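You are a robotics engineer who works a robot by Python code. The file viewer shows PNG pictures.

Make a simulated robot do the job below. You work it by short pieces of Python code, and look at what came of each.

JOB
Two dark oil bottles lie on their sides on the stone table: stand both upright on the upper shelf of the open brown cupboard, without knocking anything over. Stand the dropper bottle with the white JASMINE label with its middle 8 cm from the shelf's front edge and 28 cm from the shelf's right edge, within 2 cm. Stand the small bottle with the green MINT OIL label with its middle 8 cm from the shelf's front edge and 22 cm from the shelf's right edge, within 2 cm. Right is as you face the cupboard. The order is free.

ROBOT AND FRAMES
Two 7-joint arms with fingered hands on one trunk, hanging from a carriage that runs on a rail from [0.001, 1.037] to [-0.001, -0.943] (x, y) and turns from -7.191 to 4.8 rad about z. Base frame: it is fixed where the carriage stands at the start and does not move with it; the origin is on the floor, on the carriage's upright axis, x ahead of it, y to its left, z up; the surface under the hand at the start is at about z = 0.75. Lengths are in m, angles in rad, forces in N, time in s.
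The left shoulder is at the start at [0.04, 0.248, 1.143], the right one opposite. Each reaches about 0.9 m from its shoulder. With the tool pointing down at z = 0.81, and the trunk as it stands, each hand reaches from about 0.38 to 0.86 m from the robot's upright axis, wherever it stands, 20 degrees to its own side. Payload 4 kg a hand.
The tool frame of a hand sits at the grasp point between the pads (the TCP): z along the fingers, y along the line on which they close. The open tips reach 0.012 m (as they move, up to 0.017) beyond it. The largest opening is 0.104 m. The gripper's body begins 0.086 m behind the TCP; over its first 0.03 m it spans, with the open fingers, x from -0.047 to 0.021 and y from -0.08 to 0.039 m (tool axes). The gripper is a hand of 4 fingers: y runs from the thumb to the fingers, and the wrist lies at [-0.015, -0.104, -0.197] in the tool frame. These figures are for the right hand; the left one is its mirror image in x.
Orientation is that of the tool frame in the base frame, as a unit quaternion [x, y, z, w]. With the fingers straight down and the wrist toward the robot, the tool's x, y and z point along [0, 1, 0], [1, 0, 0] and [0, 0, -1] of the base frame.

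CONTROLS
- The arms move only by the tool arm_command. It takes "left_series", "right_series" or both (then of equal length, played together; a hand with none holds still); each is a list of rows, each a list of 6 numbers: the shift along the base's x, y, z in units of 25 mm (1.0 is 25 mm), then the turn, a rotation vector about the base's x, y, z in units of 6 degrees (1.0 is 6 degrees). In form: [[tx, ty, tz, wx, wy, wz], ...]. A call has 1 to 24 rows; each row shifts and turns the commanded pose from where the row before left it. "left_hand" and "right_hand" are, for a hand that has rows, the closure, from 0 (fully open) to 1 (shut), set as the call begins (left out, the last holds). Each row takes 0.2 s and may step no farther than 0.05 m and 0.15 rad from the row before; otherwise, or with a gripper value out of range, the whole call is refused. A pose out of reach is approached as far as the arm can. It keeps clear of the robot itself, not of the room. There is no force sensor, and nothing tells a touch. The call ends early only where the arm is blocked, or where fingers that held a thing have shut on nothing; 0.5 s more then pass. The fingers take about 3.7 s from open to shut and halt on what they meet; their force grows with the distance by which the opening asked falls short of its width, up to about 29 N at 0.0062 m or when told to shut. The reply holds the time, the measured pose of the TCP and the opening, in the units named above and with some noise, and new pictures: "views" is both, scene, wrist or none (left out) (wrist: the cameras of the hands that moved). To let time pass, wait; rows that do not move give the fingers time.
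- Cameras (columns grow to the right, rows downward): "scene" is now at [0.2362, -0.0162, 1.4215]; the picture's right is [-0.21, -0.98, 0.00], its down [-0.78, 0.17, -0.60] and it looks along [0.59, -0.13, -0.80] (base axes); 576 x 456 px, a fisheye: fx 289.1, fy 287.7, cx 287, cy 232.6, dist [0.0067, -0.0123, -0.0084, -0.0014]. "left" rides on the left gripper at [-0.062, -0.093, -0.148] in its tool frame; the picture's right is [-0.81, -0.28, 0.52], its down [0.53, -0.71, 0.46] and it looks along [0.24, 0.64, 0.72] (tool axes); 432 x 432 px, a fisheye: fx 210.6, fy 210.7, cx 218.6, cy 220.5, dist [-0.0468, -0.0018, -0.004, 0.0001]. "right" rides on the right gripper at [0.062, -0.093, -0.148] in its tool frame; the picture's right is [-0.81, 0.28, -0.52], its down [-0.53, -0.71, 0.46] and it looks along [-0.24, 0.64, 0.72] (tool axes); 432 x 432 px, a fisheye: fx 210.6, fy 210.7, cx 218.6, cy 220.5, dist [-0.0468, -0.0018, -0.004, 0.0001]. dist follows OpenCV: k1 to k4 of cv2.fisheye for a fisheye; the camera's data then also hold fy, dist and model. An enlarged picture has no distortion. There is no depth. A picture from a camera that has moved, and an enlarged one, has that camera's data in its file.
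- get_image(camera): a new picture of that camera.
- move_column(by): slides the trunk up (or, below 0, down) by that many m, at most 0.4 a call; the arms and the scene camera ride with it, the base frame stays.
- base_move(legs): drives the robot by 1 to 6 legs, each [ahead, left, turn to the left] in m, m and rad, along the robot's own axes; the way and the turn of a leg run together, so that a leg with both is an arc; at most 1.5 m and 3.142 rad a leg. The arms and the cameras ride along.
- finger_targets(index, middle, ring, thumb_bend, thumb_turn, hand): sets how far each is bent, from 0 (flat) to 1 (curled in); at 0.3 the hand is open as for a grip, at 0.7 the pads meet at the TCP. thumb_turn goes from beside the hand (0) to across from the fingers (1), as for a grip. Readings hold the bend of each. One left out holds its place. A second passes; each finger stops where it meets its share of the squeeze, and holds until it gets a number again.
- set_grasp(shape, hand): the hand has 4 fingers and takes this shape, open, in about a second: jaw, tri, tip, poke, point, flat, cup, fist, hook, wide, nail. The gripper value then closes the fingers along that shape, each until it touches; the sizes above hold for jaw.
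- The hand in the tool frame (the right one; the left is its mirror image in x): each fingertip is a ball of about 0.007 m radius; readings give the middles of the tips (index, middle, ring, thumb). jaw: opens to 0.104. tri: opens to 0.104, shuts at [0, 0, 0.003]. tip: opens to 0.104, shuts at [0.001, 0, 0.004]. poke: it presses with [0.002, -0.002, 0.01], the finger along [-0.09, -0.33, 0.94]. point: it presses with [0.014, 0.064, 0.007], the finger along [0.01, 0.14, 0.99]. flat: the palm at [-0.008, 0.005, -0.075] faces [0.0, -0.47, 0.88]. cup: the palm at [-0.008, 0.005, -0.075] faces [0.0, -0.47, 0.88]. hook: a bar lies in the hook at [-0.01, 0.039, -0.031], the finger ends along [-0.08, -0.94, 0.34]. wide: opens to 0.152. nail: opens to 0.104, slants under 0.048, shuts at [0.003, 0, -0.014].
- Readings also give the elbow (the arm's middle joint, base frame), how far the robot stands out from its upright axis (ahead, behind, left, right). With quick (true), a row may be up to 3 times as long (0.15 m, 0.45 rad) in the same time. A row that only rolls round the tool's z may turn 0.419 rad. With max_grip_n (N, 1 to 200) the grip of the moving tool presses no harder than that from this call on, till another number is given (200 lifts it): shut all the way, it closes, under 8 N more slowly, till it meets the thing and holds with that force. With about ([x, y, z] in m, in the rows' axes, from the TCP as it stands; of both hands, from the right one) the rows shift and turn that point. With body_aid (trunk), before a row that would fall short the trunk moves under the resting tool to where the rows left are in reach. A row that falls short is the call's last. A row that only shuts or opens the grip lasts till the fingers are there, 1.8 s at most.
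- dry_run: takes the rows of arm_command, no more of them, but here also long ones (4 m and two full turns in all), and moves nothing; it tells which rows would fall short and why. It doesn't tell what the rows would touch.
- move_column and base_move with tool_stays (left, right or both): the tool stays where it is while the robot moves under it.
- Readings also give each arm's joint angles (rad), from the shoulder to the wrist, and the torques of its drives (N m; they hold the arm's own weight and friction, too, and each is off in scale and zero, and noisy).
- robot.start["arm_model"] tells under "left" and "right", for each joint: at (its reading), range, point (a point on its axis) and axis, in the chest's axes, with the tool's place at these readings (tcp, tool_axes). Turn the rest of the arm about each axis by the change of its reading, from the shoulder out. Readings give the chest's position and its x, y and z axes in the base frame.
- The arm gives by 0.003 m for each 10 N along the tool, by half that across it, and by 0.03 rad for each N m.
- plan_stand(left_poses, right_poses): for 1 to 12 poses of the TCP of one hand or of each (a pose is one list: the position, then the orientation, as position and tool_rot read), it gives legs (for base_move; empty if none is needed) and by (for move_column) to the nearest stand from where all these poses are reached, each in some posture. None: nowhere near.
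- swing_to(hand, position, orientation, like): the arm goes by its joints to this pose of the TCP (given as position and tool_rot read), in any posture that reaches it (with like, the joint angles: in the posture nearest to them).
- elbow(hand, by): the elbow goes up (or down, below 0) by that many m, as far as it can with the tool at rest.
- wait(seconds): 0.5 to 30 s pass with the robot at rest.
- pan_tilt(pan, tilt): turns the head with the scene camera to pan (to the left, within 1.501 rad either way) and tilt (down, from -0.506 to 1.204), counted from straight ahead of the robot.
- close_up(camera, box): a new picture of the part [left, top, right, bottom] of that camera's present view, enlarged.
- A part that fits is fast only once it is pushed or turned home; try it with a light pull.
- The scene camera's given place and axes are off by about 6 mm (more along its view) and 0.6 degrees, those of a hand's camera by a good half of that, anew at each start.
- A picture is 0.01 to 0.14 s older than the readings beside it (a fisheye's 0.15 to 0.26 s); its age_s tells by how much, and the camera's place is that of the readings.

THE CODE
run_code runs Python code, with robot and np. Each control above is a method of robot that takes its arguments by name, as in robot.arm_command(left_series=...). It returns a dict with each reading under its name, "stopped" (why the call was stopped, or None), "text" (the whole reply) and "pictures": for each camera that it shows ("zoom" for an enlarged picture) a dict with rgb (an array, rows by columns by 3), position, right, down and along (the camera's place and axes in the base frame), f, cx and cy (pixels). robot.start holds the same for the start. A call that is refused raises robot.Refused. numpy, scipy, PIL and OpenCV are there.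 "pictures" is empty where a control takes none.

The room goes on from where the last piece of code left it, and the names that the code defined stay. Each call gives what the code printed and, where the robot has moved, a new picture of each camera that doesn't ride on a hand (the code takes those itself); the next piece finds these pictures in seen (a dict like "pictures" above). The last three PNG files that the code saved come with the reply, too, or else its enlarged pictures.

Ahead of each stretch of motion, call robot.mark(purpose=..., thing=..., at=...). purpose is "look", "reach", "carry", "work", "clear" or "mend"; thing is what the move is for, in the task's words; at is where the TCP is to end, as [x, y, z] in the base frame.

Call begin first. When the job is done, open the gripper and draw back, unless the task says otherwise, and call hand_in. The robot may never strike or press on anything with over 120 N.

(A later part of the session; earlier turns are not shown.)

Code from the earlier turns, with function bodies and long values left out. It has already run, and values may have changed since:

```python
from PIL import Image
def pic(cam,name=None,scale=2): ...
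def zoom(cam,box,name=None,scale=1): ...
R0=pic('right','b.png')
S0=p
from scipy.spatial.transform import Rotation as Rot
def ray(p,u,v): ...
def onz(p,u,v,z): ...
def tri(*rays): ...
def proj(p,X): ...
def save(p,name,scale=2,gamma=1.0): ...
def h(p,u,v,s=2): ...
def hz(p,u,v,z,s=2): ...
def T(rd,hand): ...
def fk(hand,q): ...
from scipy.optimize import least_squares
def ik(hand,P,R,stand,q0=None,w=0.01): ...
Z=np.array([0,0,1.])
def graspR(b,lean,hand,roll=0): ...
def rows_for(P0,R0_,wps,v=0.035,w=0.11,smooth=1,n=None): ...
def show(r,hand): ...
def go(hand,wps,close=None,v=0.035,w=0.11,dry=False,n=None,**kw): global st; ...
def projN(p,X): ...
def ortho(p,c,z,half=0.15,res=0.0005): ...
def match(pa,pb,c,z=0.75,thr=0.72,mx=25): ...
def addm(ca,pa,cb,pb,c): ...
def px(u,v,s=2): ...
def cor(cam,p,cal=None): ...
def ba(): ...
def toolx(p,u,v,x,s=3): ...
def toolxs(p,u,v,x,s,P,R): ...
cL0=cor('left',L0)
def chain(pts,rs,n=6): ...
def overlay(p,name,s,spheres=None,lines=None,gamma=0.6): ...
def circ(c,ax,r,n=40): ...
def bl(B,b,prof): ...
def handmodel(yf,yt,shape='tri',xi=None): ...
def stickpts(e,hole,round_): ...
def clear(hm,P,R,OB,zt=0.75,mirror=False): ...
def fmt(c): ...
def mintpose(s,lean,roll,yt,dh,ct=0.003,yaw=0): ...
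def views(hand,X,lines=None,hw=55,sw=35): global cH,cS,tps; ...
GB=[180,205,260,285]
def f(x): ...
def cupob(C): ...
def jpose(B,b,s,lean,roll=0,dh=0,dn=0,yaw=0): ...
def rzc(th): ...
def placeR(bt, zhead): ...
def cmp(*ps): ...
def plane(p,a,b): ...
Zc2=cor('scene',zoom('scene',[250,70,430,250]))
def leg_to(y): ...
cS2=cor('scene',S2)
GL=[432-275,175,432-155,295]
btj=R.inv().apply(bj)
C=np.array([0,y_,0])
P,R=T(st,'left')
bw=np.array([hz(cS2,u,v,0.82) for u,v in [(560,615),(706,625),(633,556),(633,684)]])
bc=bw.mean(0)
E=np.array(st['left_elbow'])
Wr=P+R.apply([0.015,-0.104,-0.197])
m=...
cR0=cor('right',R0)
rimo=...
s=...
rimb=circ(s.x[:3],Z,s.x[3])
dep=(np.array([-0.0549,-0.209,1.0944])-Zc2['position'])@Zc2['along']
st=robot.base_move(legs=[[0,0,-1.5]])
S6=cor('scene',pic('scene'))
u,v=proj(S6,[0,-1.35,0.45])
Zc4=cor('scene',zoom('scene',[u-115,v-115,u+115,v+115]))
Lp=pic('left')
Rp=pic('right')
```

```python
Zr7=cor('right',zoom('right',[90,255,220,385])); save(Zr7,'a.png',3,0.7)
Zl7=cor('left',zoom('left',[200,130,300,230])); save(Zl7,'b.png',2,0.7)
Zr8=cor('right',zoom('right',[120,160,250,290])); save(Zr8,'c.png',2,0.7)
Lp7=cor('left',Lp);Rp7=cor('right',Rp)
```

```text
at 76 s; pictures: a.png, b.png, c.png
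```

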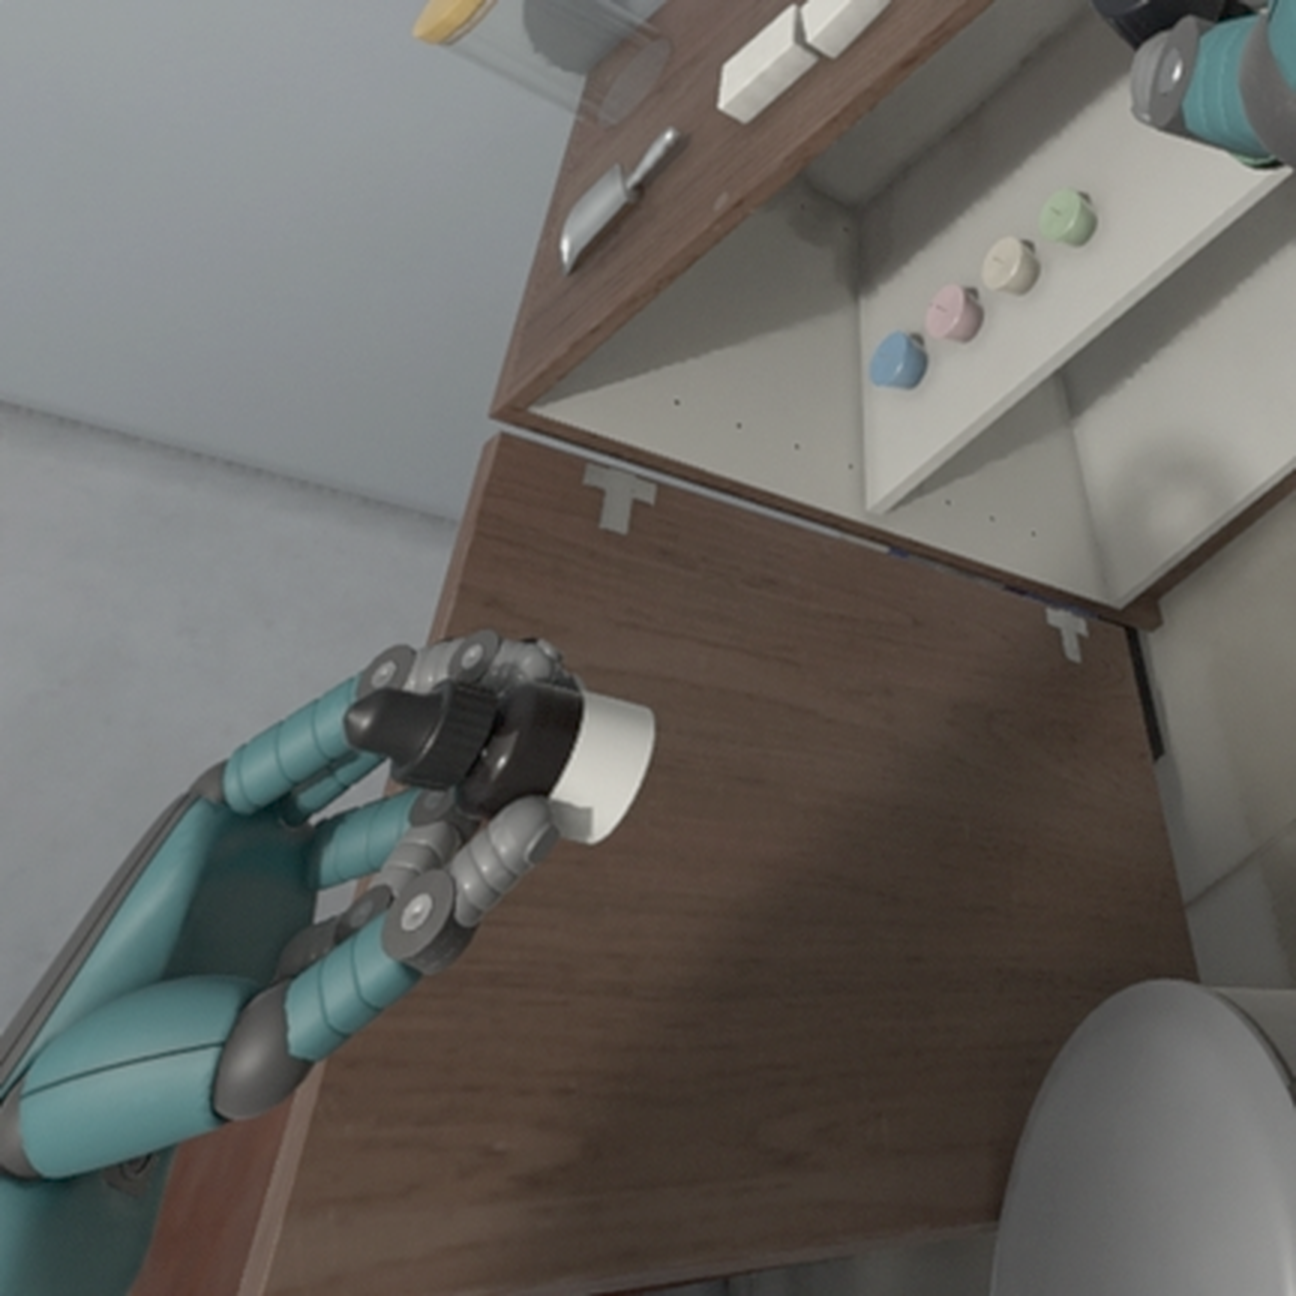

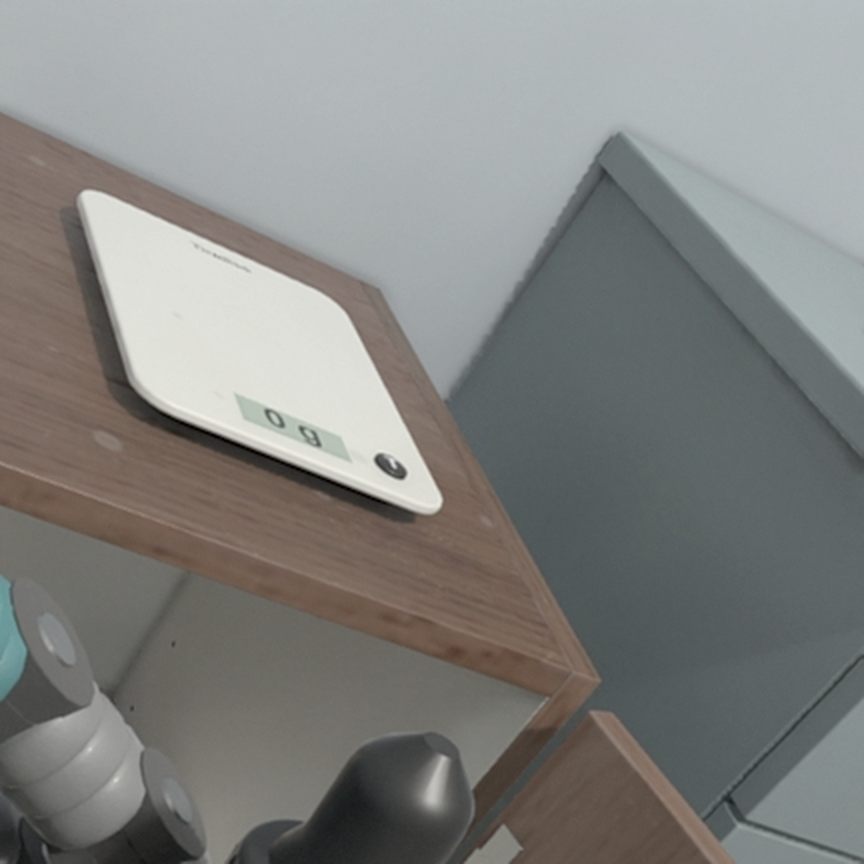

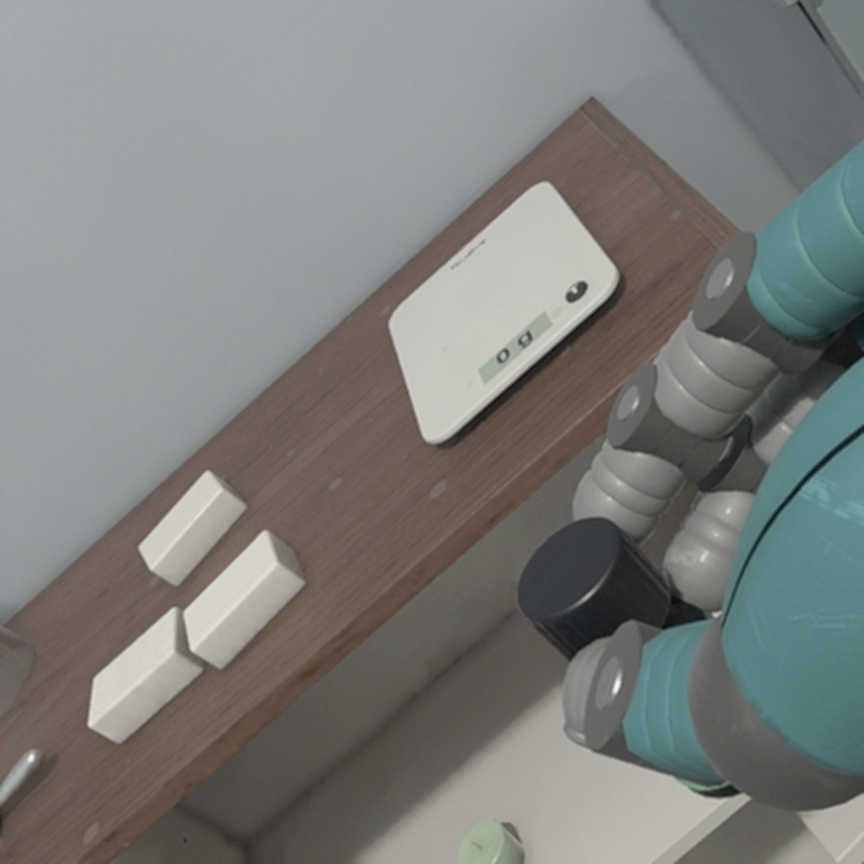

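```python
print('TL',tri(h(Zc4,101,353),h(Zr7,490,414,3),h(Lp7,103,276)))
print('TR',tri(h(Zc4,1142,366),h(Zl7,601,680)))
print('TRb',tri(h(Zc4,1050,93),h(Zl7,380,288),h(Zr8,592,96)))
print('spot',tri(h(Zc4,806,319),h(Zl7,107,441),h(Zr8,437,490)))
print('button',tri(h(Zc4,993,266),h(Zl7,390,465),h(Zr8,576,292)))
print('inner TR',tri(h(Zc4,1114,381),h(Zl7,548,698)))
print('FL',tri(h(Zc4,244,632),h(Zr7,867,509,3)),tri(h(Zc4,244,632),h(Zr7,867,509,3),h(Zc2,145,701)))
for z in (0.44,0.45): print('FR',hz(Zc4,1004,643,z),hz(Zc2,798,730,z),'FL',hz(Zc4,244,632,z),'BR',hz(Zc4,959,402,z))
print('green candle',tri(h(Zc4,542,541),h(Zr7,1060,213,3)))
print('door R',tri(h(S6,460,252,1),h(Lp7,680,604)))
qR=[0.05,0.05,-0.25,1.0,-2.5,-0.4,-2.3]; qL=[-0.05,-0.2,0.0,1.1,0.7,0.4,0.4]
btm=np.array([0.9287,0.0015,-0.3707])
PM=np.array([-0.185,-1.395,0.485]); PJ=np.array([-0.125,-1.395,0.475])
for stand in ((-0.82,-1.872,1.0),(-0.85,-1.872,1.02),(-0.88,-1.872,1.05),(-0.9,-1.872,1.08)):
    for off in ([0,0,0],[-0.04,0.14,0.03]):
      for zh in (-1.2,-1.0):
        q,e1,e2,pts=ik('right',PM+off,placeR(btm,zh),stand,qR); print('R',stand,off,zh,q.round(2),round(e1,4),round(e2,3),pts[3],pts[5])
    for off in ([0,0,0],[0.09,0.14,0.03]):
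      for zh in (-2.5,-2.7):
        q,e1,e2,pts=ik('left',PJ+off,placeR(btj,zh),stand,qL); print('L',stand,off,zh,q.round(2),round(e1,4),round(e2,3),pts[3],pts[5])
```

```text
TL (array([ 0.3631, -1.2974,  0.8004]), array([0.0024, 0.001 , 0.0025]))
TR (array([-0.4299, -1.292 ,  0.8021]), array([0.0016, 0.0016]))
TRb (array([-0.4313, -1.6836,  0.8035]), array([0.0031, 0.0021, 0.0039]))
spot (array([-0.1763, -1.342 ,  0.8033]), array([0.0023, 0.0015, 0.0019]))
button (array([-0.3252, -1.3845,  0.8221]), array([0.0023, 0.0017, 0.0026]))
inner TR (array([-0.417 , -1.2988,  0.7811]), array([0.0005, 0.0005]))
FL (array([ 0.3415, -1.3039,  0.4594]), array([0.0033, 0.0033])) (array([ 0.3557, -1.319 ,  0.4418]), array([0.0075, 0.004 , 0.0045]))
FR [-0.4162 -1.3145  0.44  ] [-0.4048 -1.3241  0.44  ] FL [ 0.35   -1.3244  0.44  ] BR [-0.4247 -1.6807  0.44  ]
FR [-0.4125 -1.3063  0.45  ] [-0.3991 -1.3085  0.45  ] FL [ 0.3459 -1.3161  0.45  ] BR [-0.4208 -1.6687  0.45  ]
green candle (array([ 0.0501, -1.4   ,  0.4906]), array([0.0029, 0.0029]))
door R (array([-0.5461, -0.9   ,  0.7947]), array([0.0032, 0.0032]))
R (-0.82, -1.872, 1.0) [0, 0, 0] -1.2 [ 0.05 -0.38 -0.05  1.08 -2.3  -0.24 -2.98] 0.0001 0.001 [-0.1464 -0.8657  0.7015] [-0.1561 -1.1812  0.5438]
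R (-0.82, -1.872, 1.0) [0, 0, 0] -1.0 [ 0.07 -0.25 -0.12  1.12 -2.67 -0.05 -2.53] 0.0 0.0 [-0.1836 -0.8586  0.6894] [-0.1991 -1.1797  0.5441]
R (-0.82, -1.872, 1.0) [-0.04, 0.14, 0.03] -1.2 [-0.42 -0.36 -0.04  1.67 -2.74 -0.02 -2.56] 0.0 0.0 [-0.1116 -0.7268  0.7101] [-0.196  -1.0412  0.5741]
R (-0.82, -1.872, 1.0) [-0.04, 0.14, 0.03] -1.0 [-0.37 -0.08 -0.16  1.68 -2.67  0.07 -2.42] 0.0 0.0 [-0.1927 -0.709   0.688 ] [-0.2391 -1.0397  0.5741]
L (-0.82, -1.872, 1.0) [0, 0, 0] -2.5 [-0.03 -0.38 -0.    1.24  1.46  0.21 -0.53] 0.0 0.0 [ 0.1037 -0.9156  0.698 ] [-0.0427 -1.2031  0.5553]
L (-0.82, -1.872, 1.0) [0, 0, 0] -2.7 [-0.02 -0.36  0.08  1.28  0.53 -0.1   0.32] 0.0 0.0 [ 0.1104 -0.9211  0.6952] [-0.0062 -1.2233  0.5553]
L (-0.82, -1.872, 1.0) [0.09, 0.14, 0.03] -2.5 [-0.54 -0.1  -0.28  1.8   1.74  0.34 -0.6 ] 0.0 0.0 [ 0.2288 -0.7867  0.7082] [ 0.0473 -1.0631  0.5853]
L (-0.82, -1.872, 1.0) [0.09, 0.14, 0.03] -2.7 [-0.56 -0.24 -0.07  1.82  0.6  -0.14  0.37] 0.0 0.0 [ 0.19   -0.7738  0.7172] [ 0.0838 -1.0833  0.5853]
R (-0.85, -1.872, 1.02) [0, 0, 0] -1.2 [-0.02 -0.38 -0.02  1.1  -2.55 -0.25 -2.74] 0.0 0.0 [-0.1406 -0.875   0.7187] [-0.1561 -1.1812  0.5441]
R (-0.85, -1.872, 1.02) [0, 0, 0] -1.0 [ 0.   -0.19 -0.18  1.14 -2.62 -0.11 -2.51] 0.0 0.0 [-0.1939 -0.8646  0.7027] [-0.1991 -1.1797  0.5441]
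R (-0.85, -1.872, 1.02) [-0.04, 0.14, 0.03] -1.2 [-0.47 -0.27 -0.08  1.66 -2.67 -0.1  -2.56] 0.0 0.0 [-0.1296 -0.731   0.7285] [-0.196  -1.0412  0.5741]
R (-0.85, -1.872, 1.02) [-0.04, 0.14, 0.03] -1.0 [-0.42 -0.01 -0.19  1.67 -2.61 -0.02 -2.42] 0.0 0.0 [-0.2096 -0.7162  0.7118] [-0.2391 -1.0397  0.5741]
L (-0.85, -1.872, 1.02) [0, 0, 0] -2.5 [-0.09 -0.38 -0.03  1.23  1.16  0.22 -0.22] 0.0 0.0 [ 0.1083 -0.9286  0.7176] [-0.0427 -1.2032  0.5553]
L (-0.85, -1.872, 1.02) [0, 0, 0] -2.7 [-0.09 -0.32  0.    1.27  0.6  -0.03  0.31] 0.0 0.0 [ 0.1262 -0.9355  0.7106] [-0.0062 -1.2233  0.5553]
L (-0.85, -1.872, 1.02) [0.09, 0.14, 0.03] -2.5 [-0.64 -0.38 -0.09  1.75  0.64  0.1   0.26] 0.0 0.0 [ 0.1537 -0.7766  0.7616] [ 0.0473 -1.0632  0.5853]
L (-0.85, -1.872, 1.02) [0.09, 0.14, 0.03] -2.7 [-0.61 -0.18 -0.13  1.78  0.65 -0.03  0.36] 0.0 0.0 [ 0.213  -0.7942  0.7408] [ 0.0838 -1.0833  0.5853]
R (-0.88, -1.872, 1.05) [0, 0, 0] -1.2 [-0.05 -0.3  -0.1   1.06 -2.55 -0.33 -2.65] 0.0 0.0 [-0.1575 -0.8879  0.7402] [-0.156  -1.1812  0.5441]
R (-0.88, -1.872, 1.05) [0, 0, 0] -1.0 [-0.02 -0.11 -0.27  1.1  -2.57 -0.21 -2.46] 0.0 0.0 [-0.2121 -0.8789  0.728 ] [-0.1991 -1.1797  0.5441]
R (-0.88, -1.872, 1.05) [-0.04, 0.14, 0.03] -1.2 [-0.5  -0.16 -0.14  1.59 -2.59 -0.21 -2.54] 0.0 0.0 [-0.1568 -0.7409  0.7551] [-0.196  -1.0412  0.5741]
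R (-0.88, -1.872, 1.05) [-0.04, 0.14, 0.03] -1.0 [-0.45  0.08 -0.25  1.6  -2.55 -0.14 -2.4 ] 0.0 0.0 [-0.2336 -0.731   0.7449] [-0.2391 -1.0397  0.5741]
L (-0.88, -1.872, 1.05) [0, 0, 0] -2.5 [-0.12 -0.38 -0.03  1.15  0.79  0.28  0.15] 0.0 0.0 [ 0.1109 -0.9503  0.7476] [-0.0427 -1.2032  0.5553]
L (-0.88, -1.872, 1.05) [0, 0, 0] -2.7 [-0.12 -0.24 -0.11  1.2   0.67  0.1   0.35] 0.0 0.0 [ 0.1492 -0.9621  0.7345] [-0.0062 -1.2233  0.5554]
L (-0.88, -1.872, 1.05) [0.09, 0.14, 0.03] -2.5 [-0.65 -0.28 -0.16  1.66  0.67  0.24  0.32] 0.0 0.0 [ 0.1831 -0.8062  0.7855] [ 0.0473 -1.0632  0.5853]
L (-0.88, -1.872, 1.05) [0.09, 0.14, 0.03] -2.7 [-0.62 -0.09 -0.21  1.69  0.69  0.12  0.39] 0.0 0.0 [ 0.2399 -0.8262  0.7697] [ 0.0838 -1.0833  0.5853]
R (-0.9, -1.872, 1.08) [0, 0, 0] -1.2 [-0.04 -0.24 -0.18  0.95 -2.52 -0.43 -2.56] 0.0 0.0 [-0.1768 -0.9069  0.765 ] [-0.156  -1.1812  0.5441]
R (-0.9, -1.872, 1.08) [0, 0, 0] -1.0 [-0.01 -0.06 -0.35  0.99 -2.55 -0.32 -2.38] 0.0 0.0 [-0.2272 -0.8996  0.7567] [-0.1991 -1.1797  0.5441]
R (-0.9, -1.872, 1.08) [-0.04, 0.14, 0.03] -1.2 [-0.49 -0.08 -0.19  1.49 -2.54 -0.32 -2.5 ] 0.0 0.0 [-0.1809 -0.7555  0.7805] [-0.196  -1.0412  0.5741]
R (-0.9, -1.872, 1.08) [-0.04, 0.14, 0.03] -1.0 [-0.43  0.15 -0.31  1.51 -2.53 -0.26 -2.36] 0.0 0.0 [-0.2529 -0.75    0.7749] [-0.2391 -1.0397  0.5741]
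L (-0.9, -1.872, 1.08) [0, 0, 0] -2.5 [-0.1  -0.34 -0.07  1.03  0.68  0.37  0.33] 0.0 0.0 [ 0.1193 -0.9782  0.7736] [-0.0427 -1.2032  0.5554]
L (-0.9, -1.872, 1.08) [0, 0, 0] -2.7 [-0.1  -0.18 -0.21  1.08  0.68  0.22  0.44] 0.0 0.0 [ 0.1642 -0.9923  0.7604] [-0.0062 -1.2233  0.5554]
L (-0.9, -1.872, 1.08) [0.09, 0.14, 0.03] -2.5 [-0.63 -0.22 -0.21  1.54  0.68  0.36  0.38] 0.0 0.0 [ 0.2009 -0.8356  0.807 ] [ 0.0473 -1.0632  0.5853]
L (-0.9, -1.872, 1.08) [0.09, 0.14, 0.03] -2.7 [-0.59 -0.03 -0.28  1.58  0.7   0.24  0.45] 0.0 0.0 [ 0.2555 -0.8571  0.7948] [ 0.0838 -1.0833  0.5853]
at 76 s; pictures: none, as the robot has not moved
```

```python
x_,y_,th=st['robot x, y, heading']
YS,ZS=-0.85,1.03
sh=np.array([0,y_-YS,1.1427-ZS])
PRp=np.array([-0.25,-1.27,0.515])+sh; RRp=placeR(btm,-1.1)
PLp=np.array([-0.03,-1.27,0.51])+sh; RLp=placeR(btj,-2.5)
rr=rows_for(*T(st,'right'),[(PRp,RRp)],n=18); rl=rows_for(*T(st,'left'),[(PLp,RLp)],n=18)
print(PRp,PLp)
print(robot.dry_run(right_series=rr,left_series=rl)['text'])
for hand,rows in (('right',rr),('left',rl)):
    P,R=T(st,hand); q=st[hand+'_joint angles']
    for i,r_ in enumerate(rows):
        P=P+np.array(r_[:3])*0.025; R=Rot.from_rotvec(np.array(r_[3:])*np.radians(6))*R
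        q,e1,e2,pts=ik(hand,P,R,(y_,th,1.1427),q)
        if i%2: print(hand,i,q.round(2),round(e1,4),round(e2,3),pts[3],pts[5])
```

```text
[-0.25   -0.7117  0.6277] [-0.03   -0.7117  0.6227]
every row is in reach
left fingertips at the last pose, as now bent (base frame): [[-0.025, -0.73, 0.629], [-0.019, -0.724, 0.615], [0.023, -0.666, 0.633], [-0.045, -0.697, 0.624]]
right fingertips at the last pose, as now bent (base frame): [[-0.259, -0.725, 0.635], [-0.261, -0.719, 0.618], [-0.278, -0.648, 0.629], [-0.236, -0.708, 0.626]]
right 1 [ 0.98  1.22 -1.08  2.14 -2.54  0.53 -0.93] 0.0 0.0 [-0.5673 -0.284   1.0785] [-0.4061 -0.5978  1.0866]
right 3 [ 0.75  1.19 -0.99  2.17 -2.84  0.57 -0.75] 0.0 0.0 [-0.56   -0.2766  1.0475] [-0.3854 -0.5829  1.0353]
right 5 [ 0.12  0.81 -0.4   2.18 -2.84  0.67 -1.23] 0.0 0.0 [-0.4824 -0.2432  0.9156] [-0.3645 -0.5686  0.9839]
right 7 [-0.12  0.39 -0.18  2.15 -2.84  0.68 -1.7 ] 0.0 0.0 [-0.3592 -0.215   0.8388] [-0.3435 -0.5548  0.9324]
right 9 [-0.25  0.13 -0.11  2.09 -2.84  0.58 -1.98] 0.0 0.0 [-0.2724 -0.197   0.8231] [-0.3223 -0.5415  0.8809]
right 11 [-0.33  0.01 -0.09  2.   -2.84  0.43 -2.12] 0.0 0.0 [-0.2276 -0.1836  0.8257] [-0.3011 -0.5286  0.8292]
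right 13 [-0.38 -0.05 -0.09  1.88 -2.84  0.27 -2.2 ] 0.0 0.0 [-0.2041 -0.1758  0.8301] [-0.2798 -0.5164  0.7775]
right 15 [-0.39 -0.09 -0.1   1.73 -2.84  0.09 -2.23] 0.0 0.0 [-0.1913 -0.175   0.8324] [-0.2585 -0.5046  0.7257]
right 17 [-0.38 -0.11 -0.11  1.6  -2.84 -0.04 -2.25] 0.0 0.0 [-0.1859 -0.1797  0.8323] [-0.2425 -0.4961  0.6868]
left 1 [ 0.09  0.62 -0.26  2.22  0.43 -0.87  1.52] 0.0 0.0 [ 0.3827 -0.5075  0.877 ] [ 0.137  -0.7229  1.0103]
left 3 [-0.05  0.54 -0.27  2.24  0.24 -0.82  1.56] 0.0 0.0 [ 0.3721 -0.4662  0.8586] [ 0.1277 -0.6947  0.9706]
left 5 [-0.17  0.44 -0.28  2.23  0.06 -0.75  1.59] 0.0 0.0 [ 0.3565 -0.4218  0.845 ] [ 0.1179 -0.6671  0.9309]
left 7 [-0.29  0.33 -0.29  2.19 -0.11 -0.66  1.62] 0.0 0.0 [ 0.3355 -0.3761  0.8372] [ 0.1075 -0.64    0.8913]
left 9 [-0.39  0.2  -0.28  2.13 -0.28 -0.56  1.64] 0.0 0.0 [ 0.3078 -0.3312  0.8358] [ 0.0967 -0.6135  0.8516]
left 11 [-0.48  0.06 -0.25  2.05 -0.45 -0.42  1.67] 0.0 0.0 [ 0.2715 -0.2893  0.841 ] [ 0.0854 -0.5876  0.812 ]
left 13 [-0.55 -0.12 -0.19  1.95 -0.6  -0.26  1.68] 0.0 0.0 [ 0.2238 -0.2535  0.8534] [ 0.0737 -0.5624  0.7723]
left 15 [-0.6  -0.33 -0.08  1.83 -0.71 -0.07  1.64] 0.0 0.0 [ 0.1648 -0.2309  0.873 ] [ 0.0616 -0.5378  0.7327]
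left 17 [-0.55 -0.09 -0.28  1.73 -1.63 -0.33  2.79] 0.0 0.0 [ 0.2326 -0.2558  0.8523] [ 0.0524 -0.5199  0.703 ]
at 76 s; pictures: scene
```

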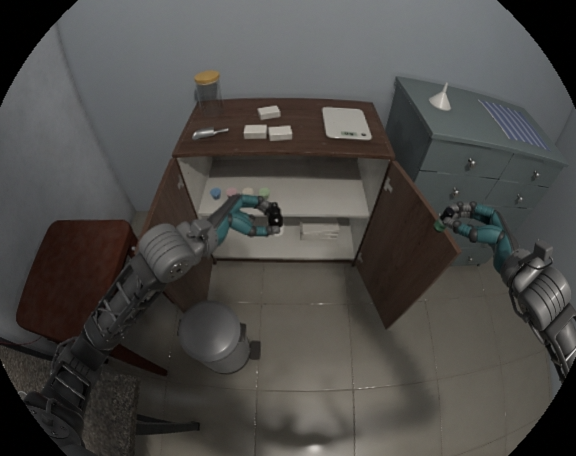

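```python
robot.mark(purpose='carry',thing='small bottle with the green MINT OIL label',at=[-0.195,-1.39,0.49])
st=robot.base_move(legs=[leg_to(-0.56)]); print(st['stopped'],st['robot x, y, heading'],st['left_elbow'])
d=robot.dry_run(right_series=rr,left_series=rl)['text']; print(d)
if d.startswith('every') and not st['stopped']:
    st=robot.arm_command(right_series=rr,left_series=rl); show(st,'right'); show(st,'left')
cmp(zoom('left',GL),zoom('right',GB))
Lp=pic('left');Rp=pic('right'); Image.fromarray(np.hstack([Lp['rgb'],Rp['rgb']])).resize((1728,864)).save('a.png')
```

```text
None [-0.0018, -0.562, -1.867] [0.3879, -0.8023, 0.8932]
every row is in reach
left fingertips at the last pose, as now bent (base frame): [[-0.023, -1.001, 0.629], [-0.018, -0.996, 0.614], [0.024, -0.938, 0.633], [-0.043, -0.969, 0.624]]
right fingertips at the last pose, as now bent (base frame): [[-0.258, -0.999, 0.635], [-0.26, -0.991, 0.62], [-0.277, -0.921, 0.63], [-0.235, -0.981, 0.626]]
stopped None t 90.2 pos [-0.2489, -0.9846, 0.6276] rot [0.708, -0.43, 0.478, 0.291] gap 0.0109
 bend [0.64, 0.66, 1.0, 0.67, 1.0] tips [[0.0081, 0.0143, 0.0048], [-0.0089, 0.0132, 0.0028], [-0.0245, -0.0037, -0.0658], [-0.0009, -0.0141, 0.0023]]
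 q [-0.377, -0.11, -0.106, 1.599, -2.868, -0.037, -2.227] elbow [-0.1826, -0.4495, 0.8319] chest [-0.002, -0.5616, 1.1408]
stopped None t 90.2 pos [-0.0303, -0.9827, 0.6234] rot [0.813, 0.274, -0.488, 0.162] gap 0.0231
 bend [0.62, 0.62, 1.0, 0.61, 1.0] tips [[-0.0081, 0.0175, 0.0035], [0.0089, 0.0175, 0.0043], [0.0256, -0.003, -0.0644], [0.0, -0.0201, 0.0027]]
 q [-0.538, -0.052, -0.307, 1.731, -1.569, -0.368, 2.763] elbow [0.2421, -0.5298, 0.8511] chest [-0.002, -0.5616, 1.1408]
at 90 s; pictures: scene, c.png, a.png
```

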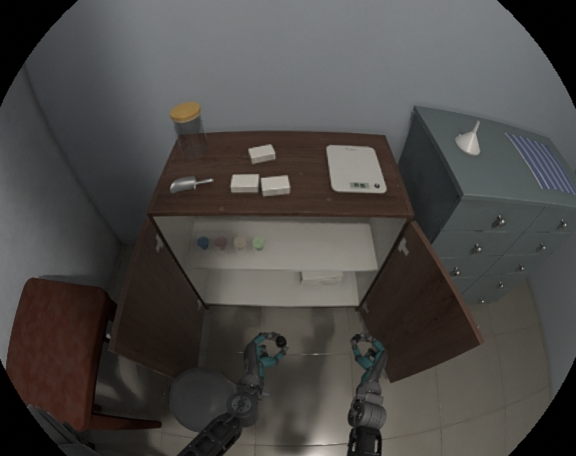

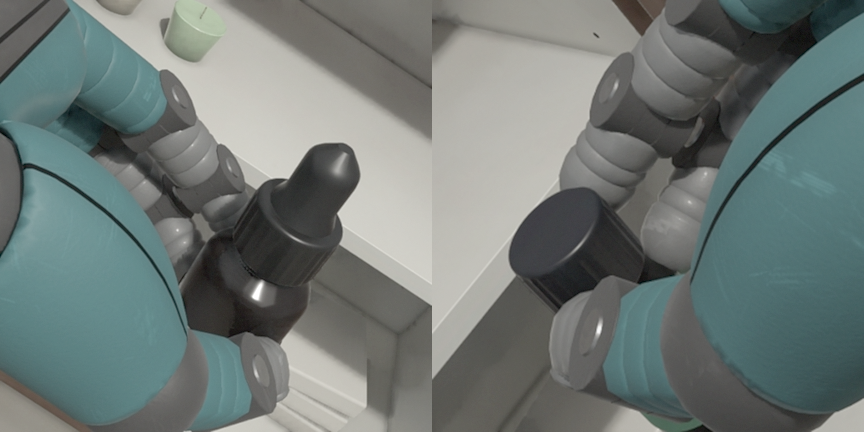

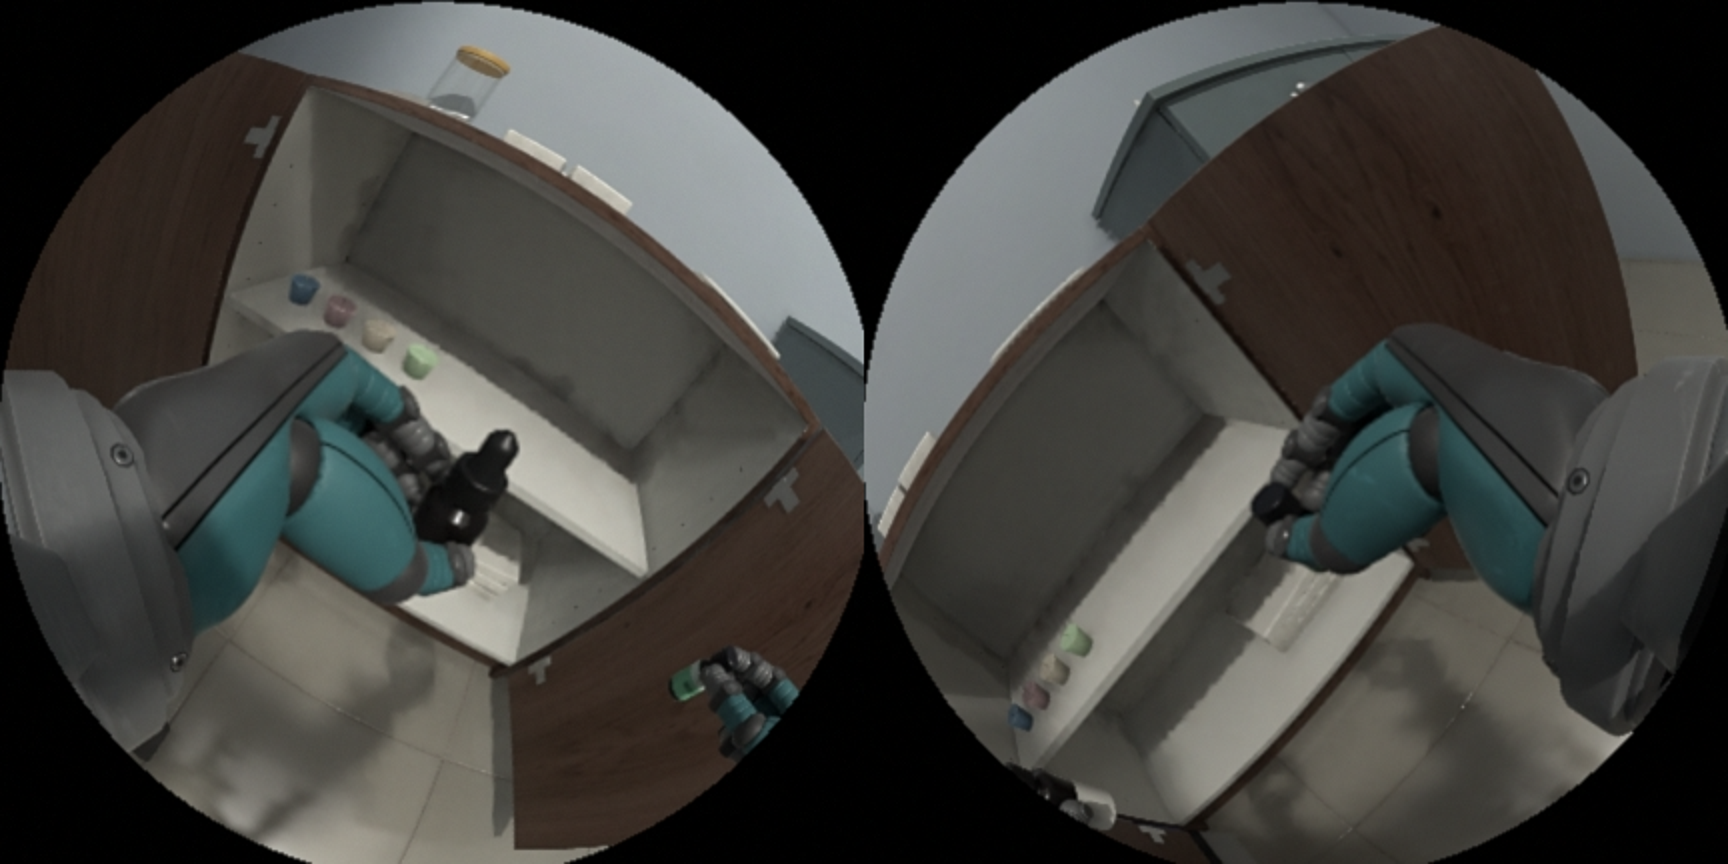

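```python
st=robot.base_move(legs=[leg_to(-0.85)]); print(st['stopped'],st['robot x, y, heading'],st['left_elbow'],st['time_s'])
if not st['stopped']:
    st=robot.move_column(by=-0.11); show(st,'right'); show(st,'left')
cmp(zoom('left',GL),zoom('right',GB))
Lp=pic('left');Rp=pic('right'); Image.fromarray(np.hstack([Lp['rgb'],Rp['rgb']])).resize((1728,864)).save('a.png')
u,v=proj(pic('scene'),[-0.15,-1.3,0.48]); Zc5=cor('scene',zoom('scene',[u-105,v-105,u+105,v+105])); save(Zc5,'b.png',2,0.7)
```

```text
None [-0.0017, -0.8508, -1.863] [0.2409, -0.8172, 0.8495] 93.0
stopped None t 94.9 pos [-0.2462, -1.2752, 0.5185] rot [0.71, -0.428, 0.48, 0.288] gap 0.0107
 bend [0.64, 0.65, 1.0, 0.67, 1.0] tips [[0.0093, 0.0137, 0.0039], [-0.0089, 0.0129, 0.0031], [-0.0245, -0.0037, -0.0658], [-0.0009, -0.0141, 0.0023]]
 q [-0.38, -0.112, -0.108, 1.604, -2.829, -0.033, -2.265] elbow [-0.1832, -0.7417, 0.7176] chest [-0.002, -0.8516, 1.0329]
stopped None t 94.9 pos [-0.0269, -1.2726, 0.5146] rot [0.812, 0.278, -0.487, 0.163] gap 0.0231
 bend [0.62, 0.62, 1.0, 0.61, 1.0] tips [[-0.0081, 0.0175, 0.0035], [0.0089, 0.0175, 0.0043], [0.0256, -0.003, -0.0644], [0.0, -0.0201, 0.0027]]
 q [-0.539, -0.052, -0.305, 1.735, -1.564, -0.368, 2.758] elbow [0.2439, -0.8174, 0.7403] chest [-0.002, -0.8516, 1.0329]
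at 95 s; pictures: scene, c.png, a.png, b.png
```

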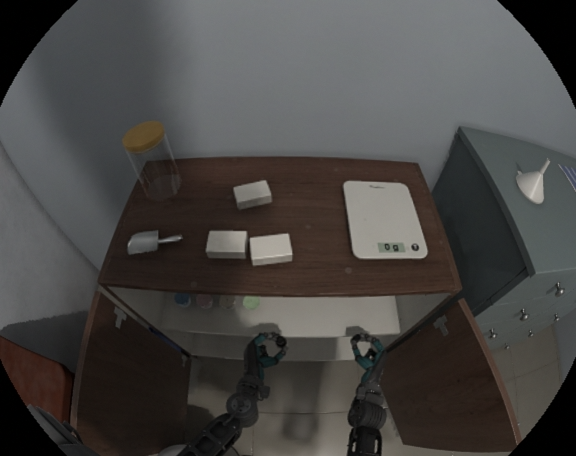

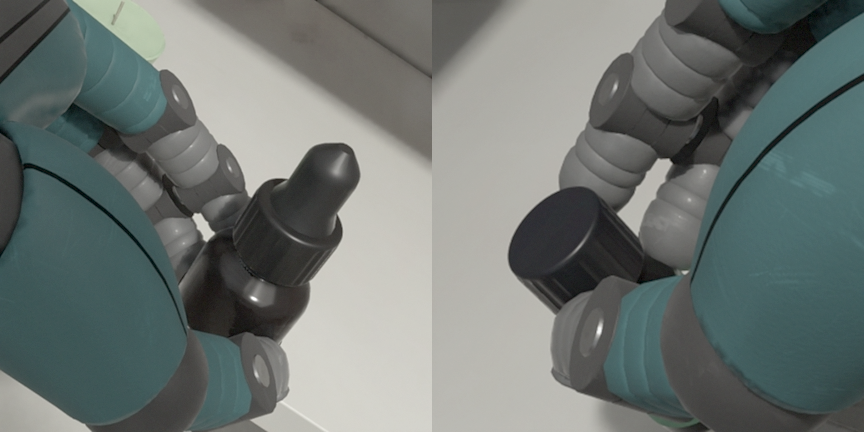

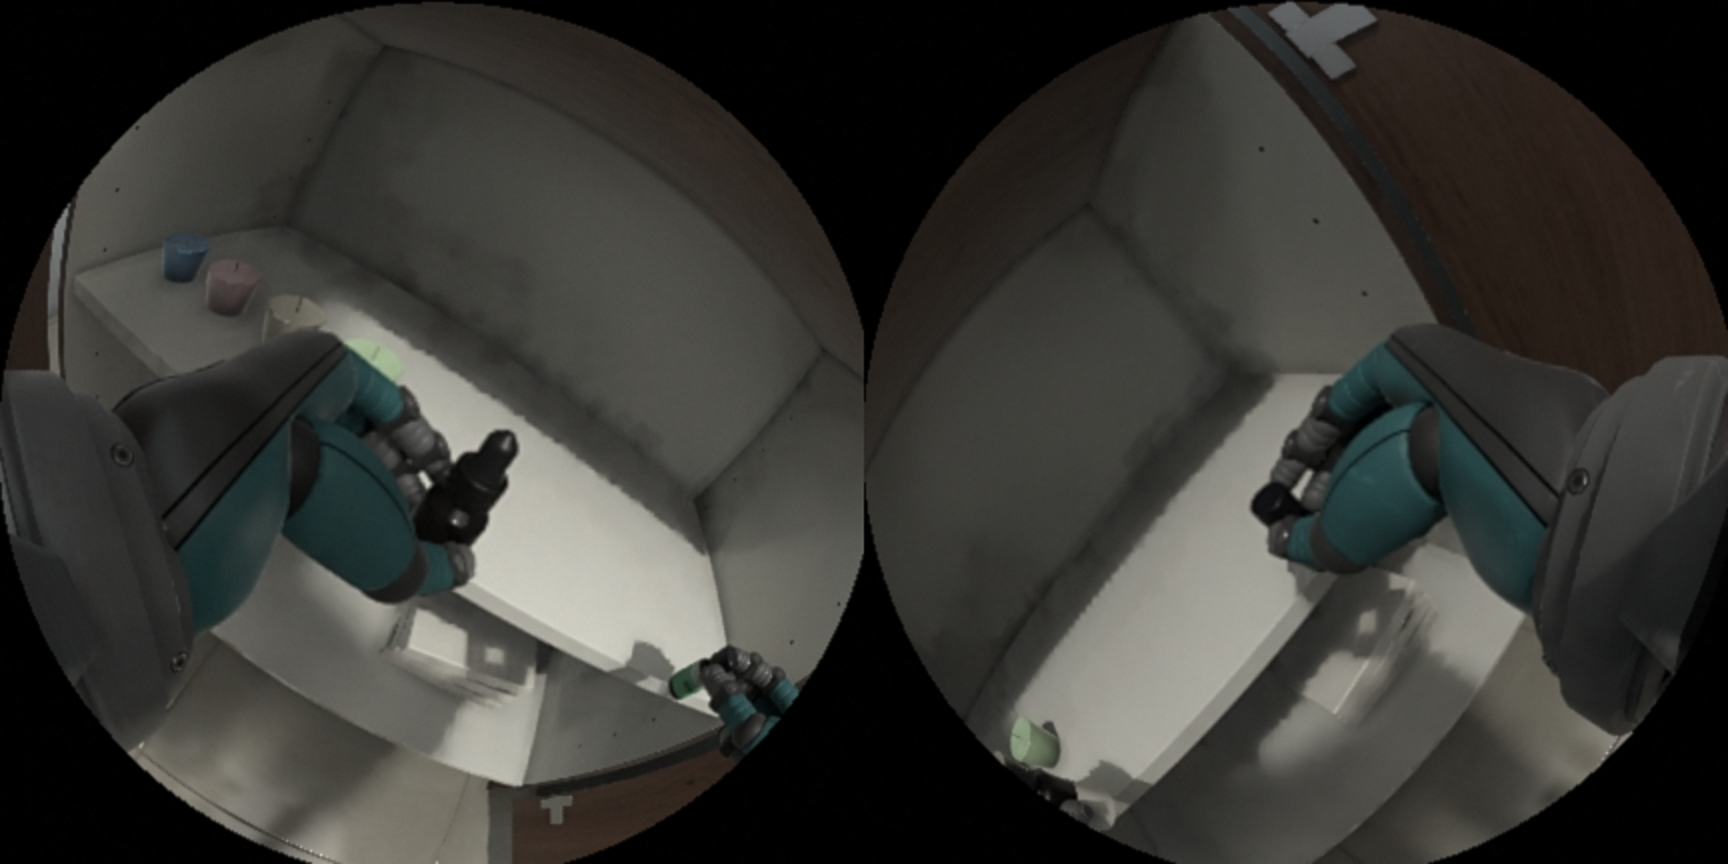

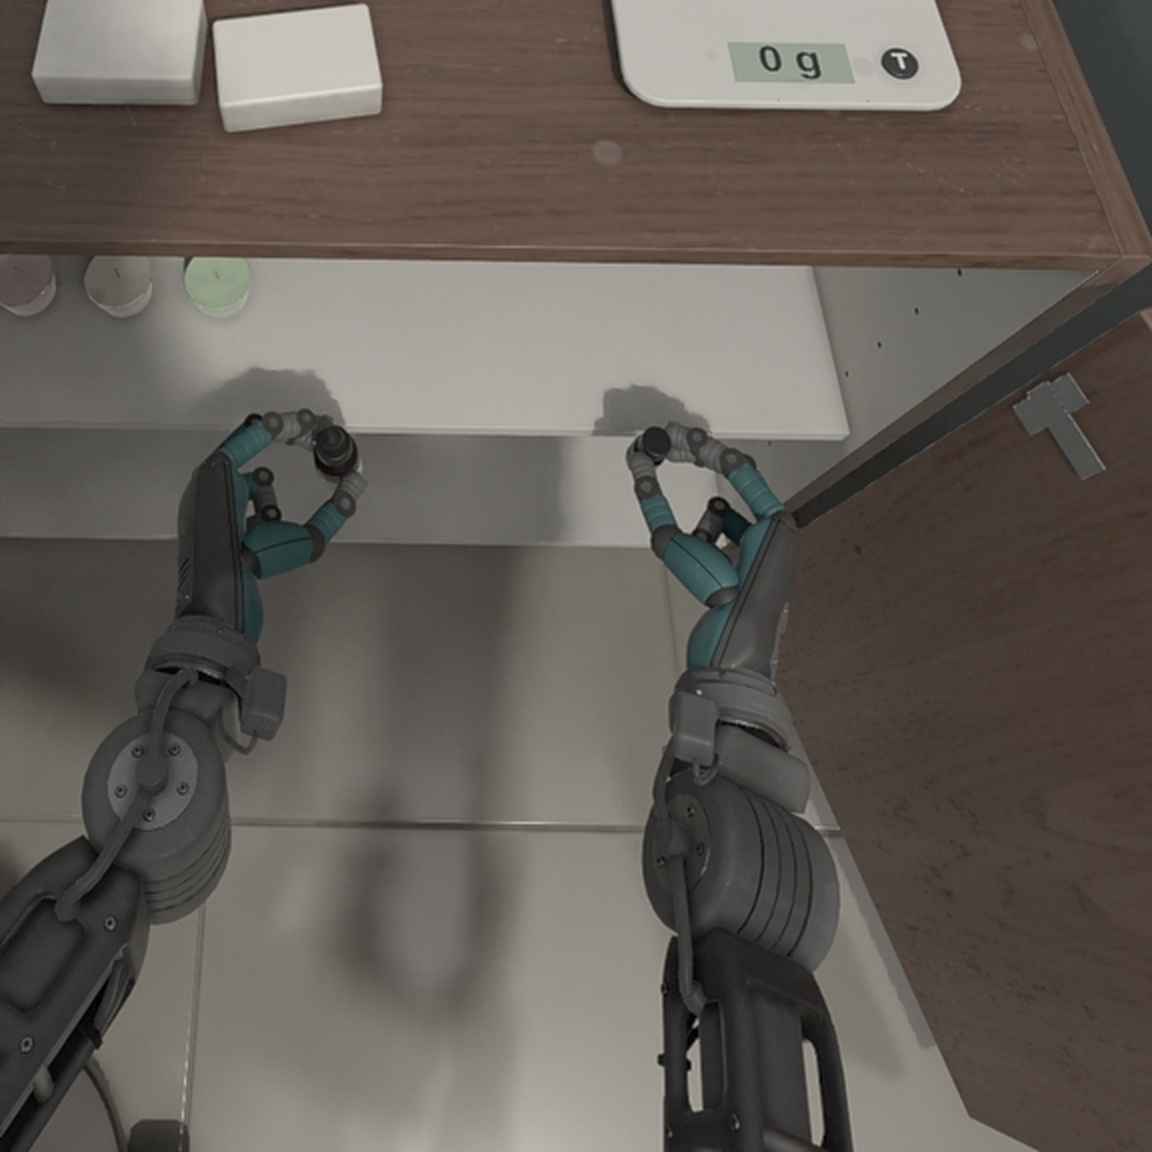

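```python
Lp8=cor('left',Lp);Rp8=cor('right',Rp)
Zl8=cor('left',zoom('left',[225,250,375,400])); save(Zl8,'a.png',3,0.7)
Zr9=cor('right',zoom('right',[70,265,235,430])); save(Zr9,'b.png',3,0.7)
Zl9=cor('left',zoom('left',[325,310,385,370])); save(Zl9,'c.png',2,0.6)
```

```text
at 95 s; pictures: a.png, b.png, c.png
```

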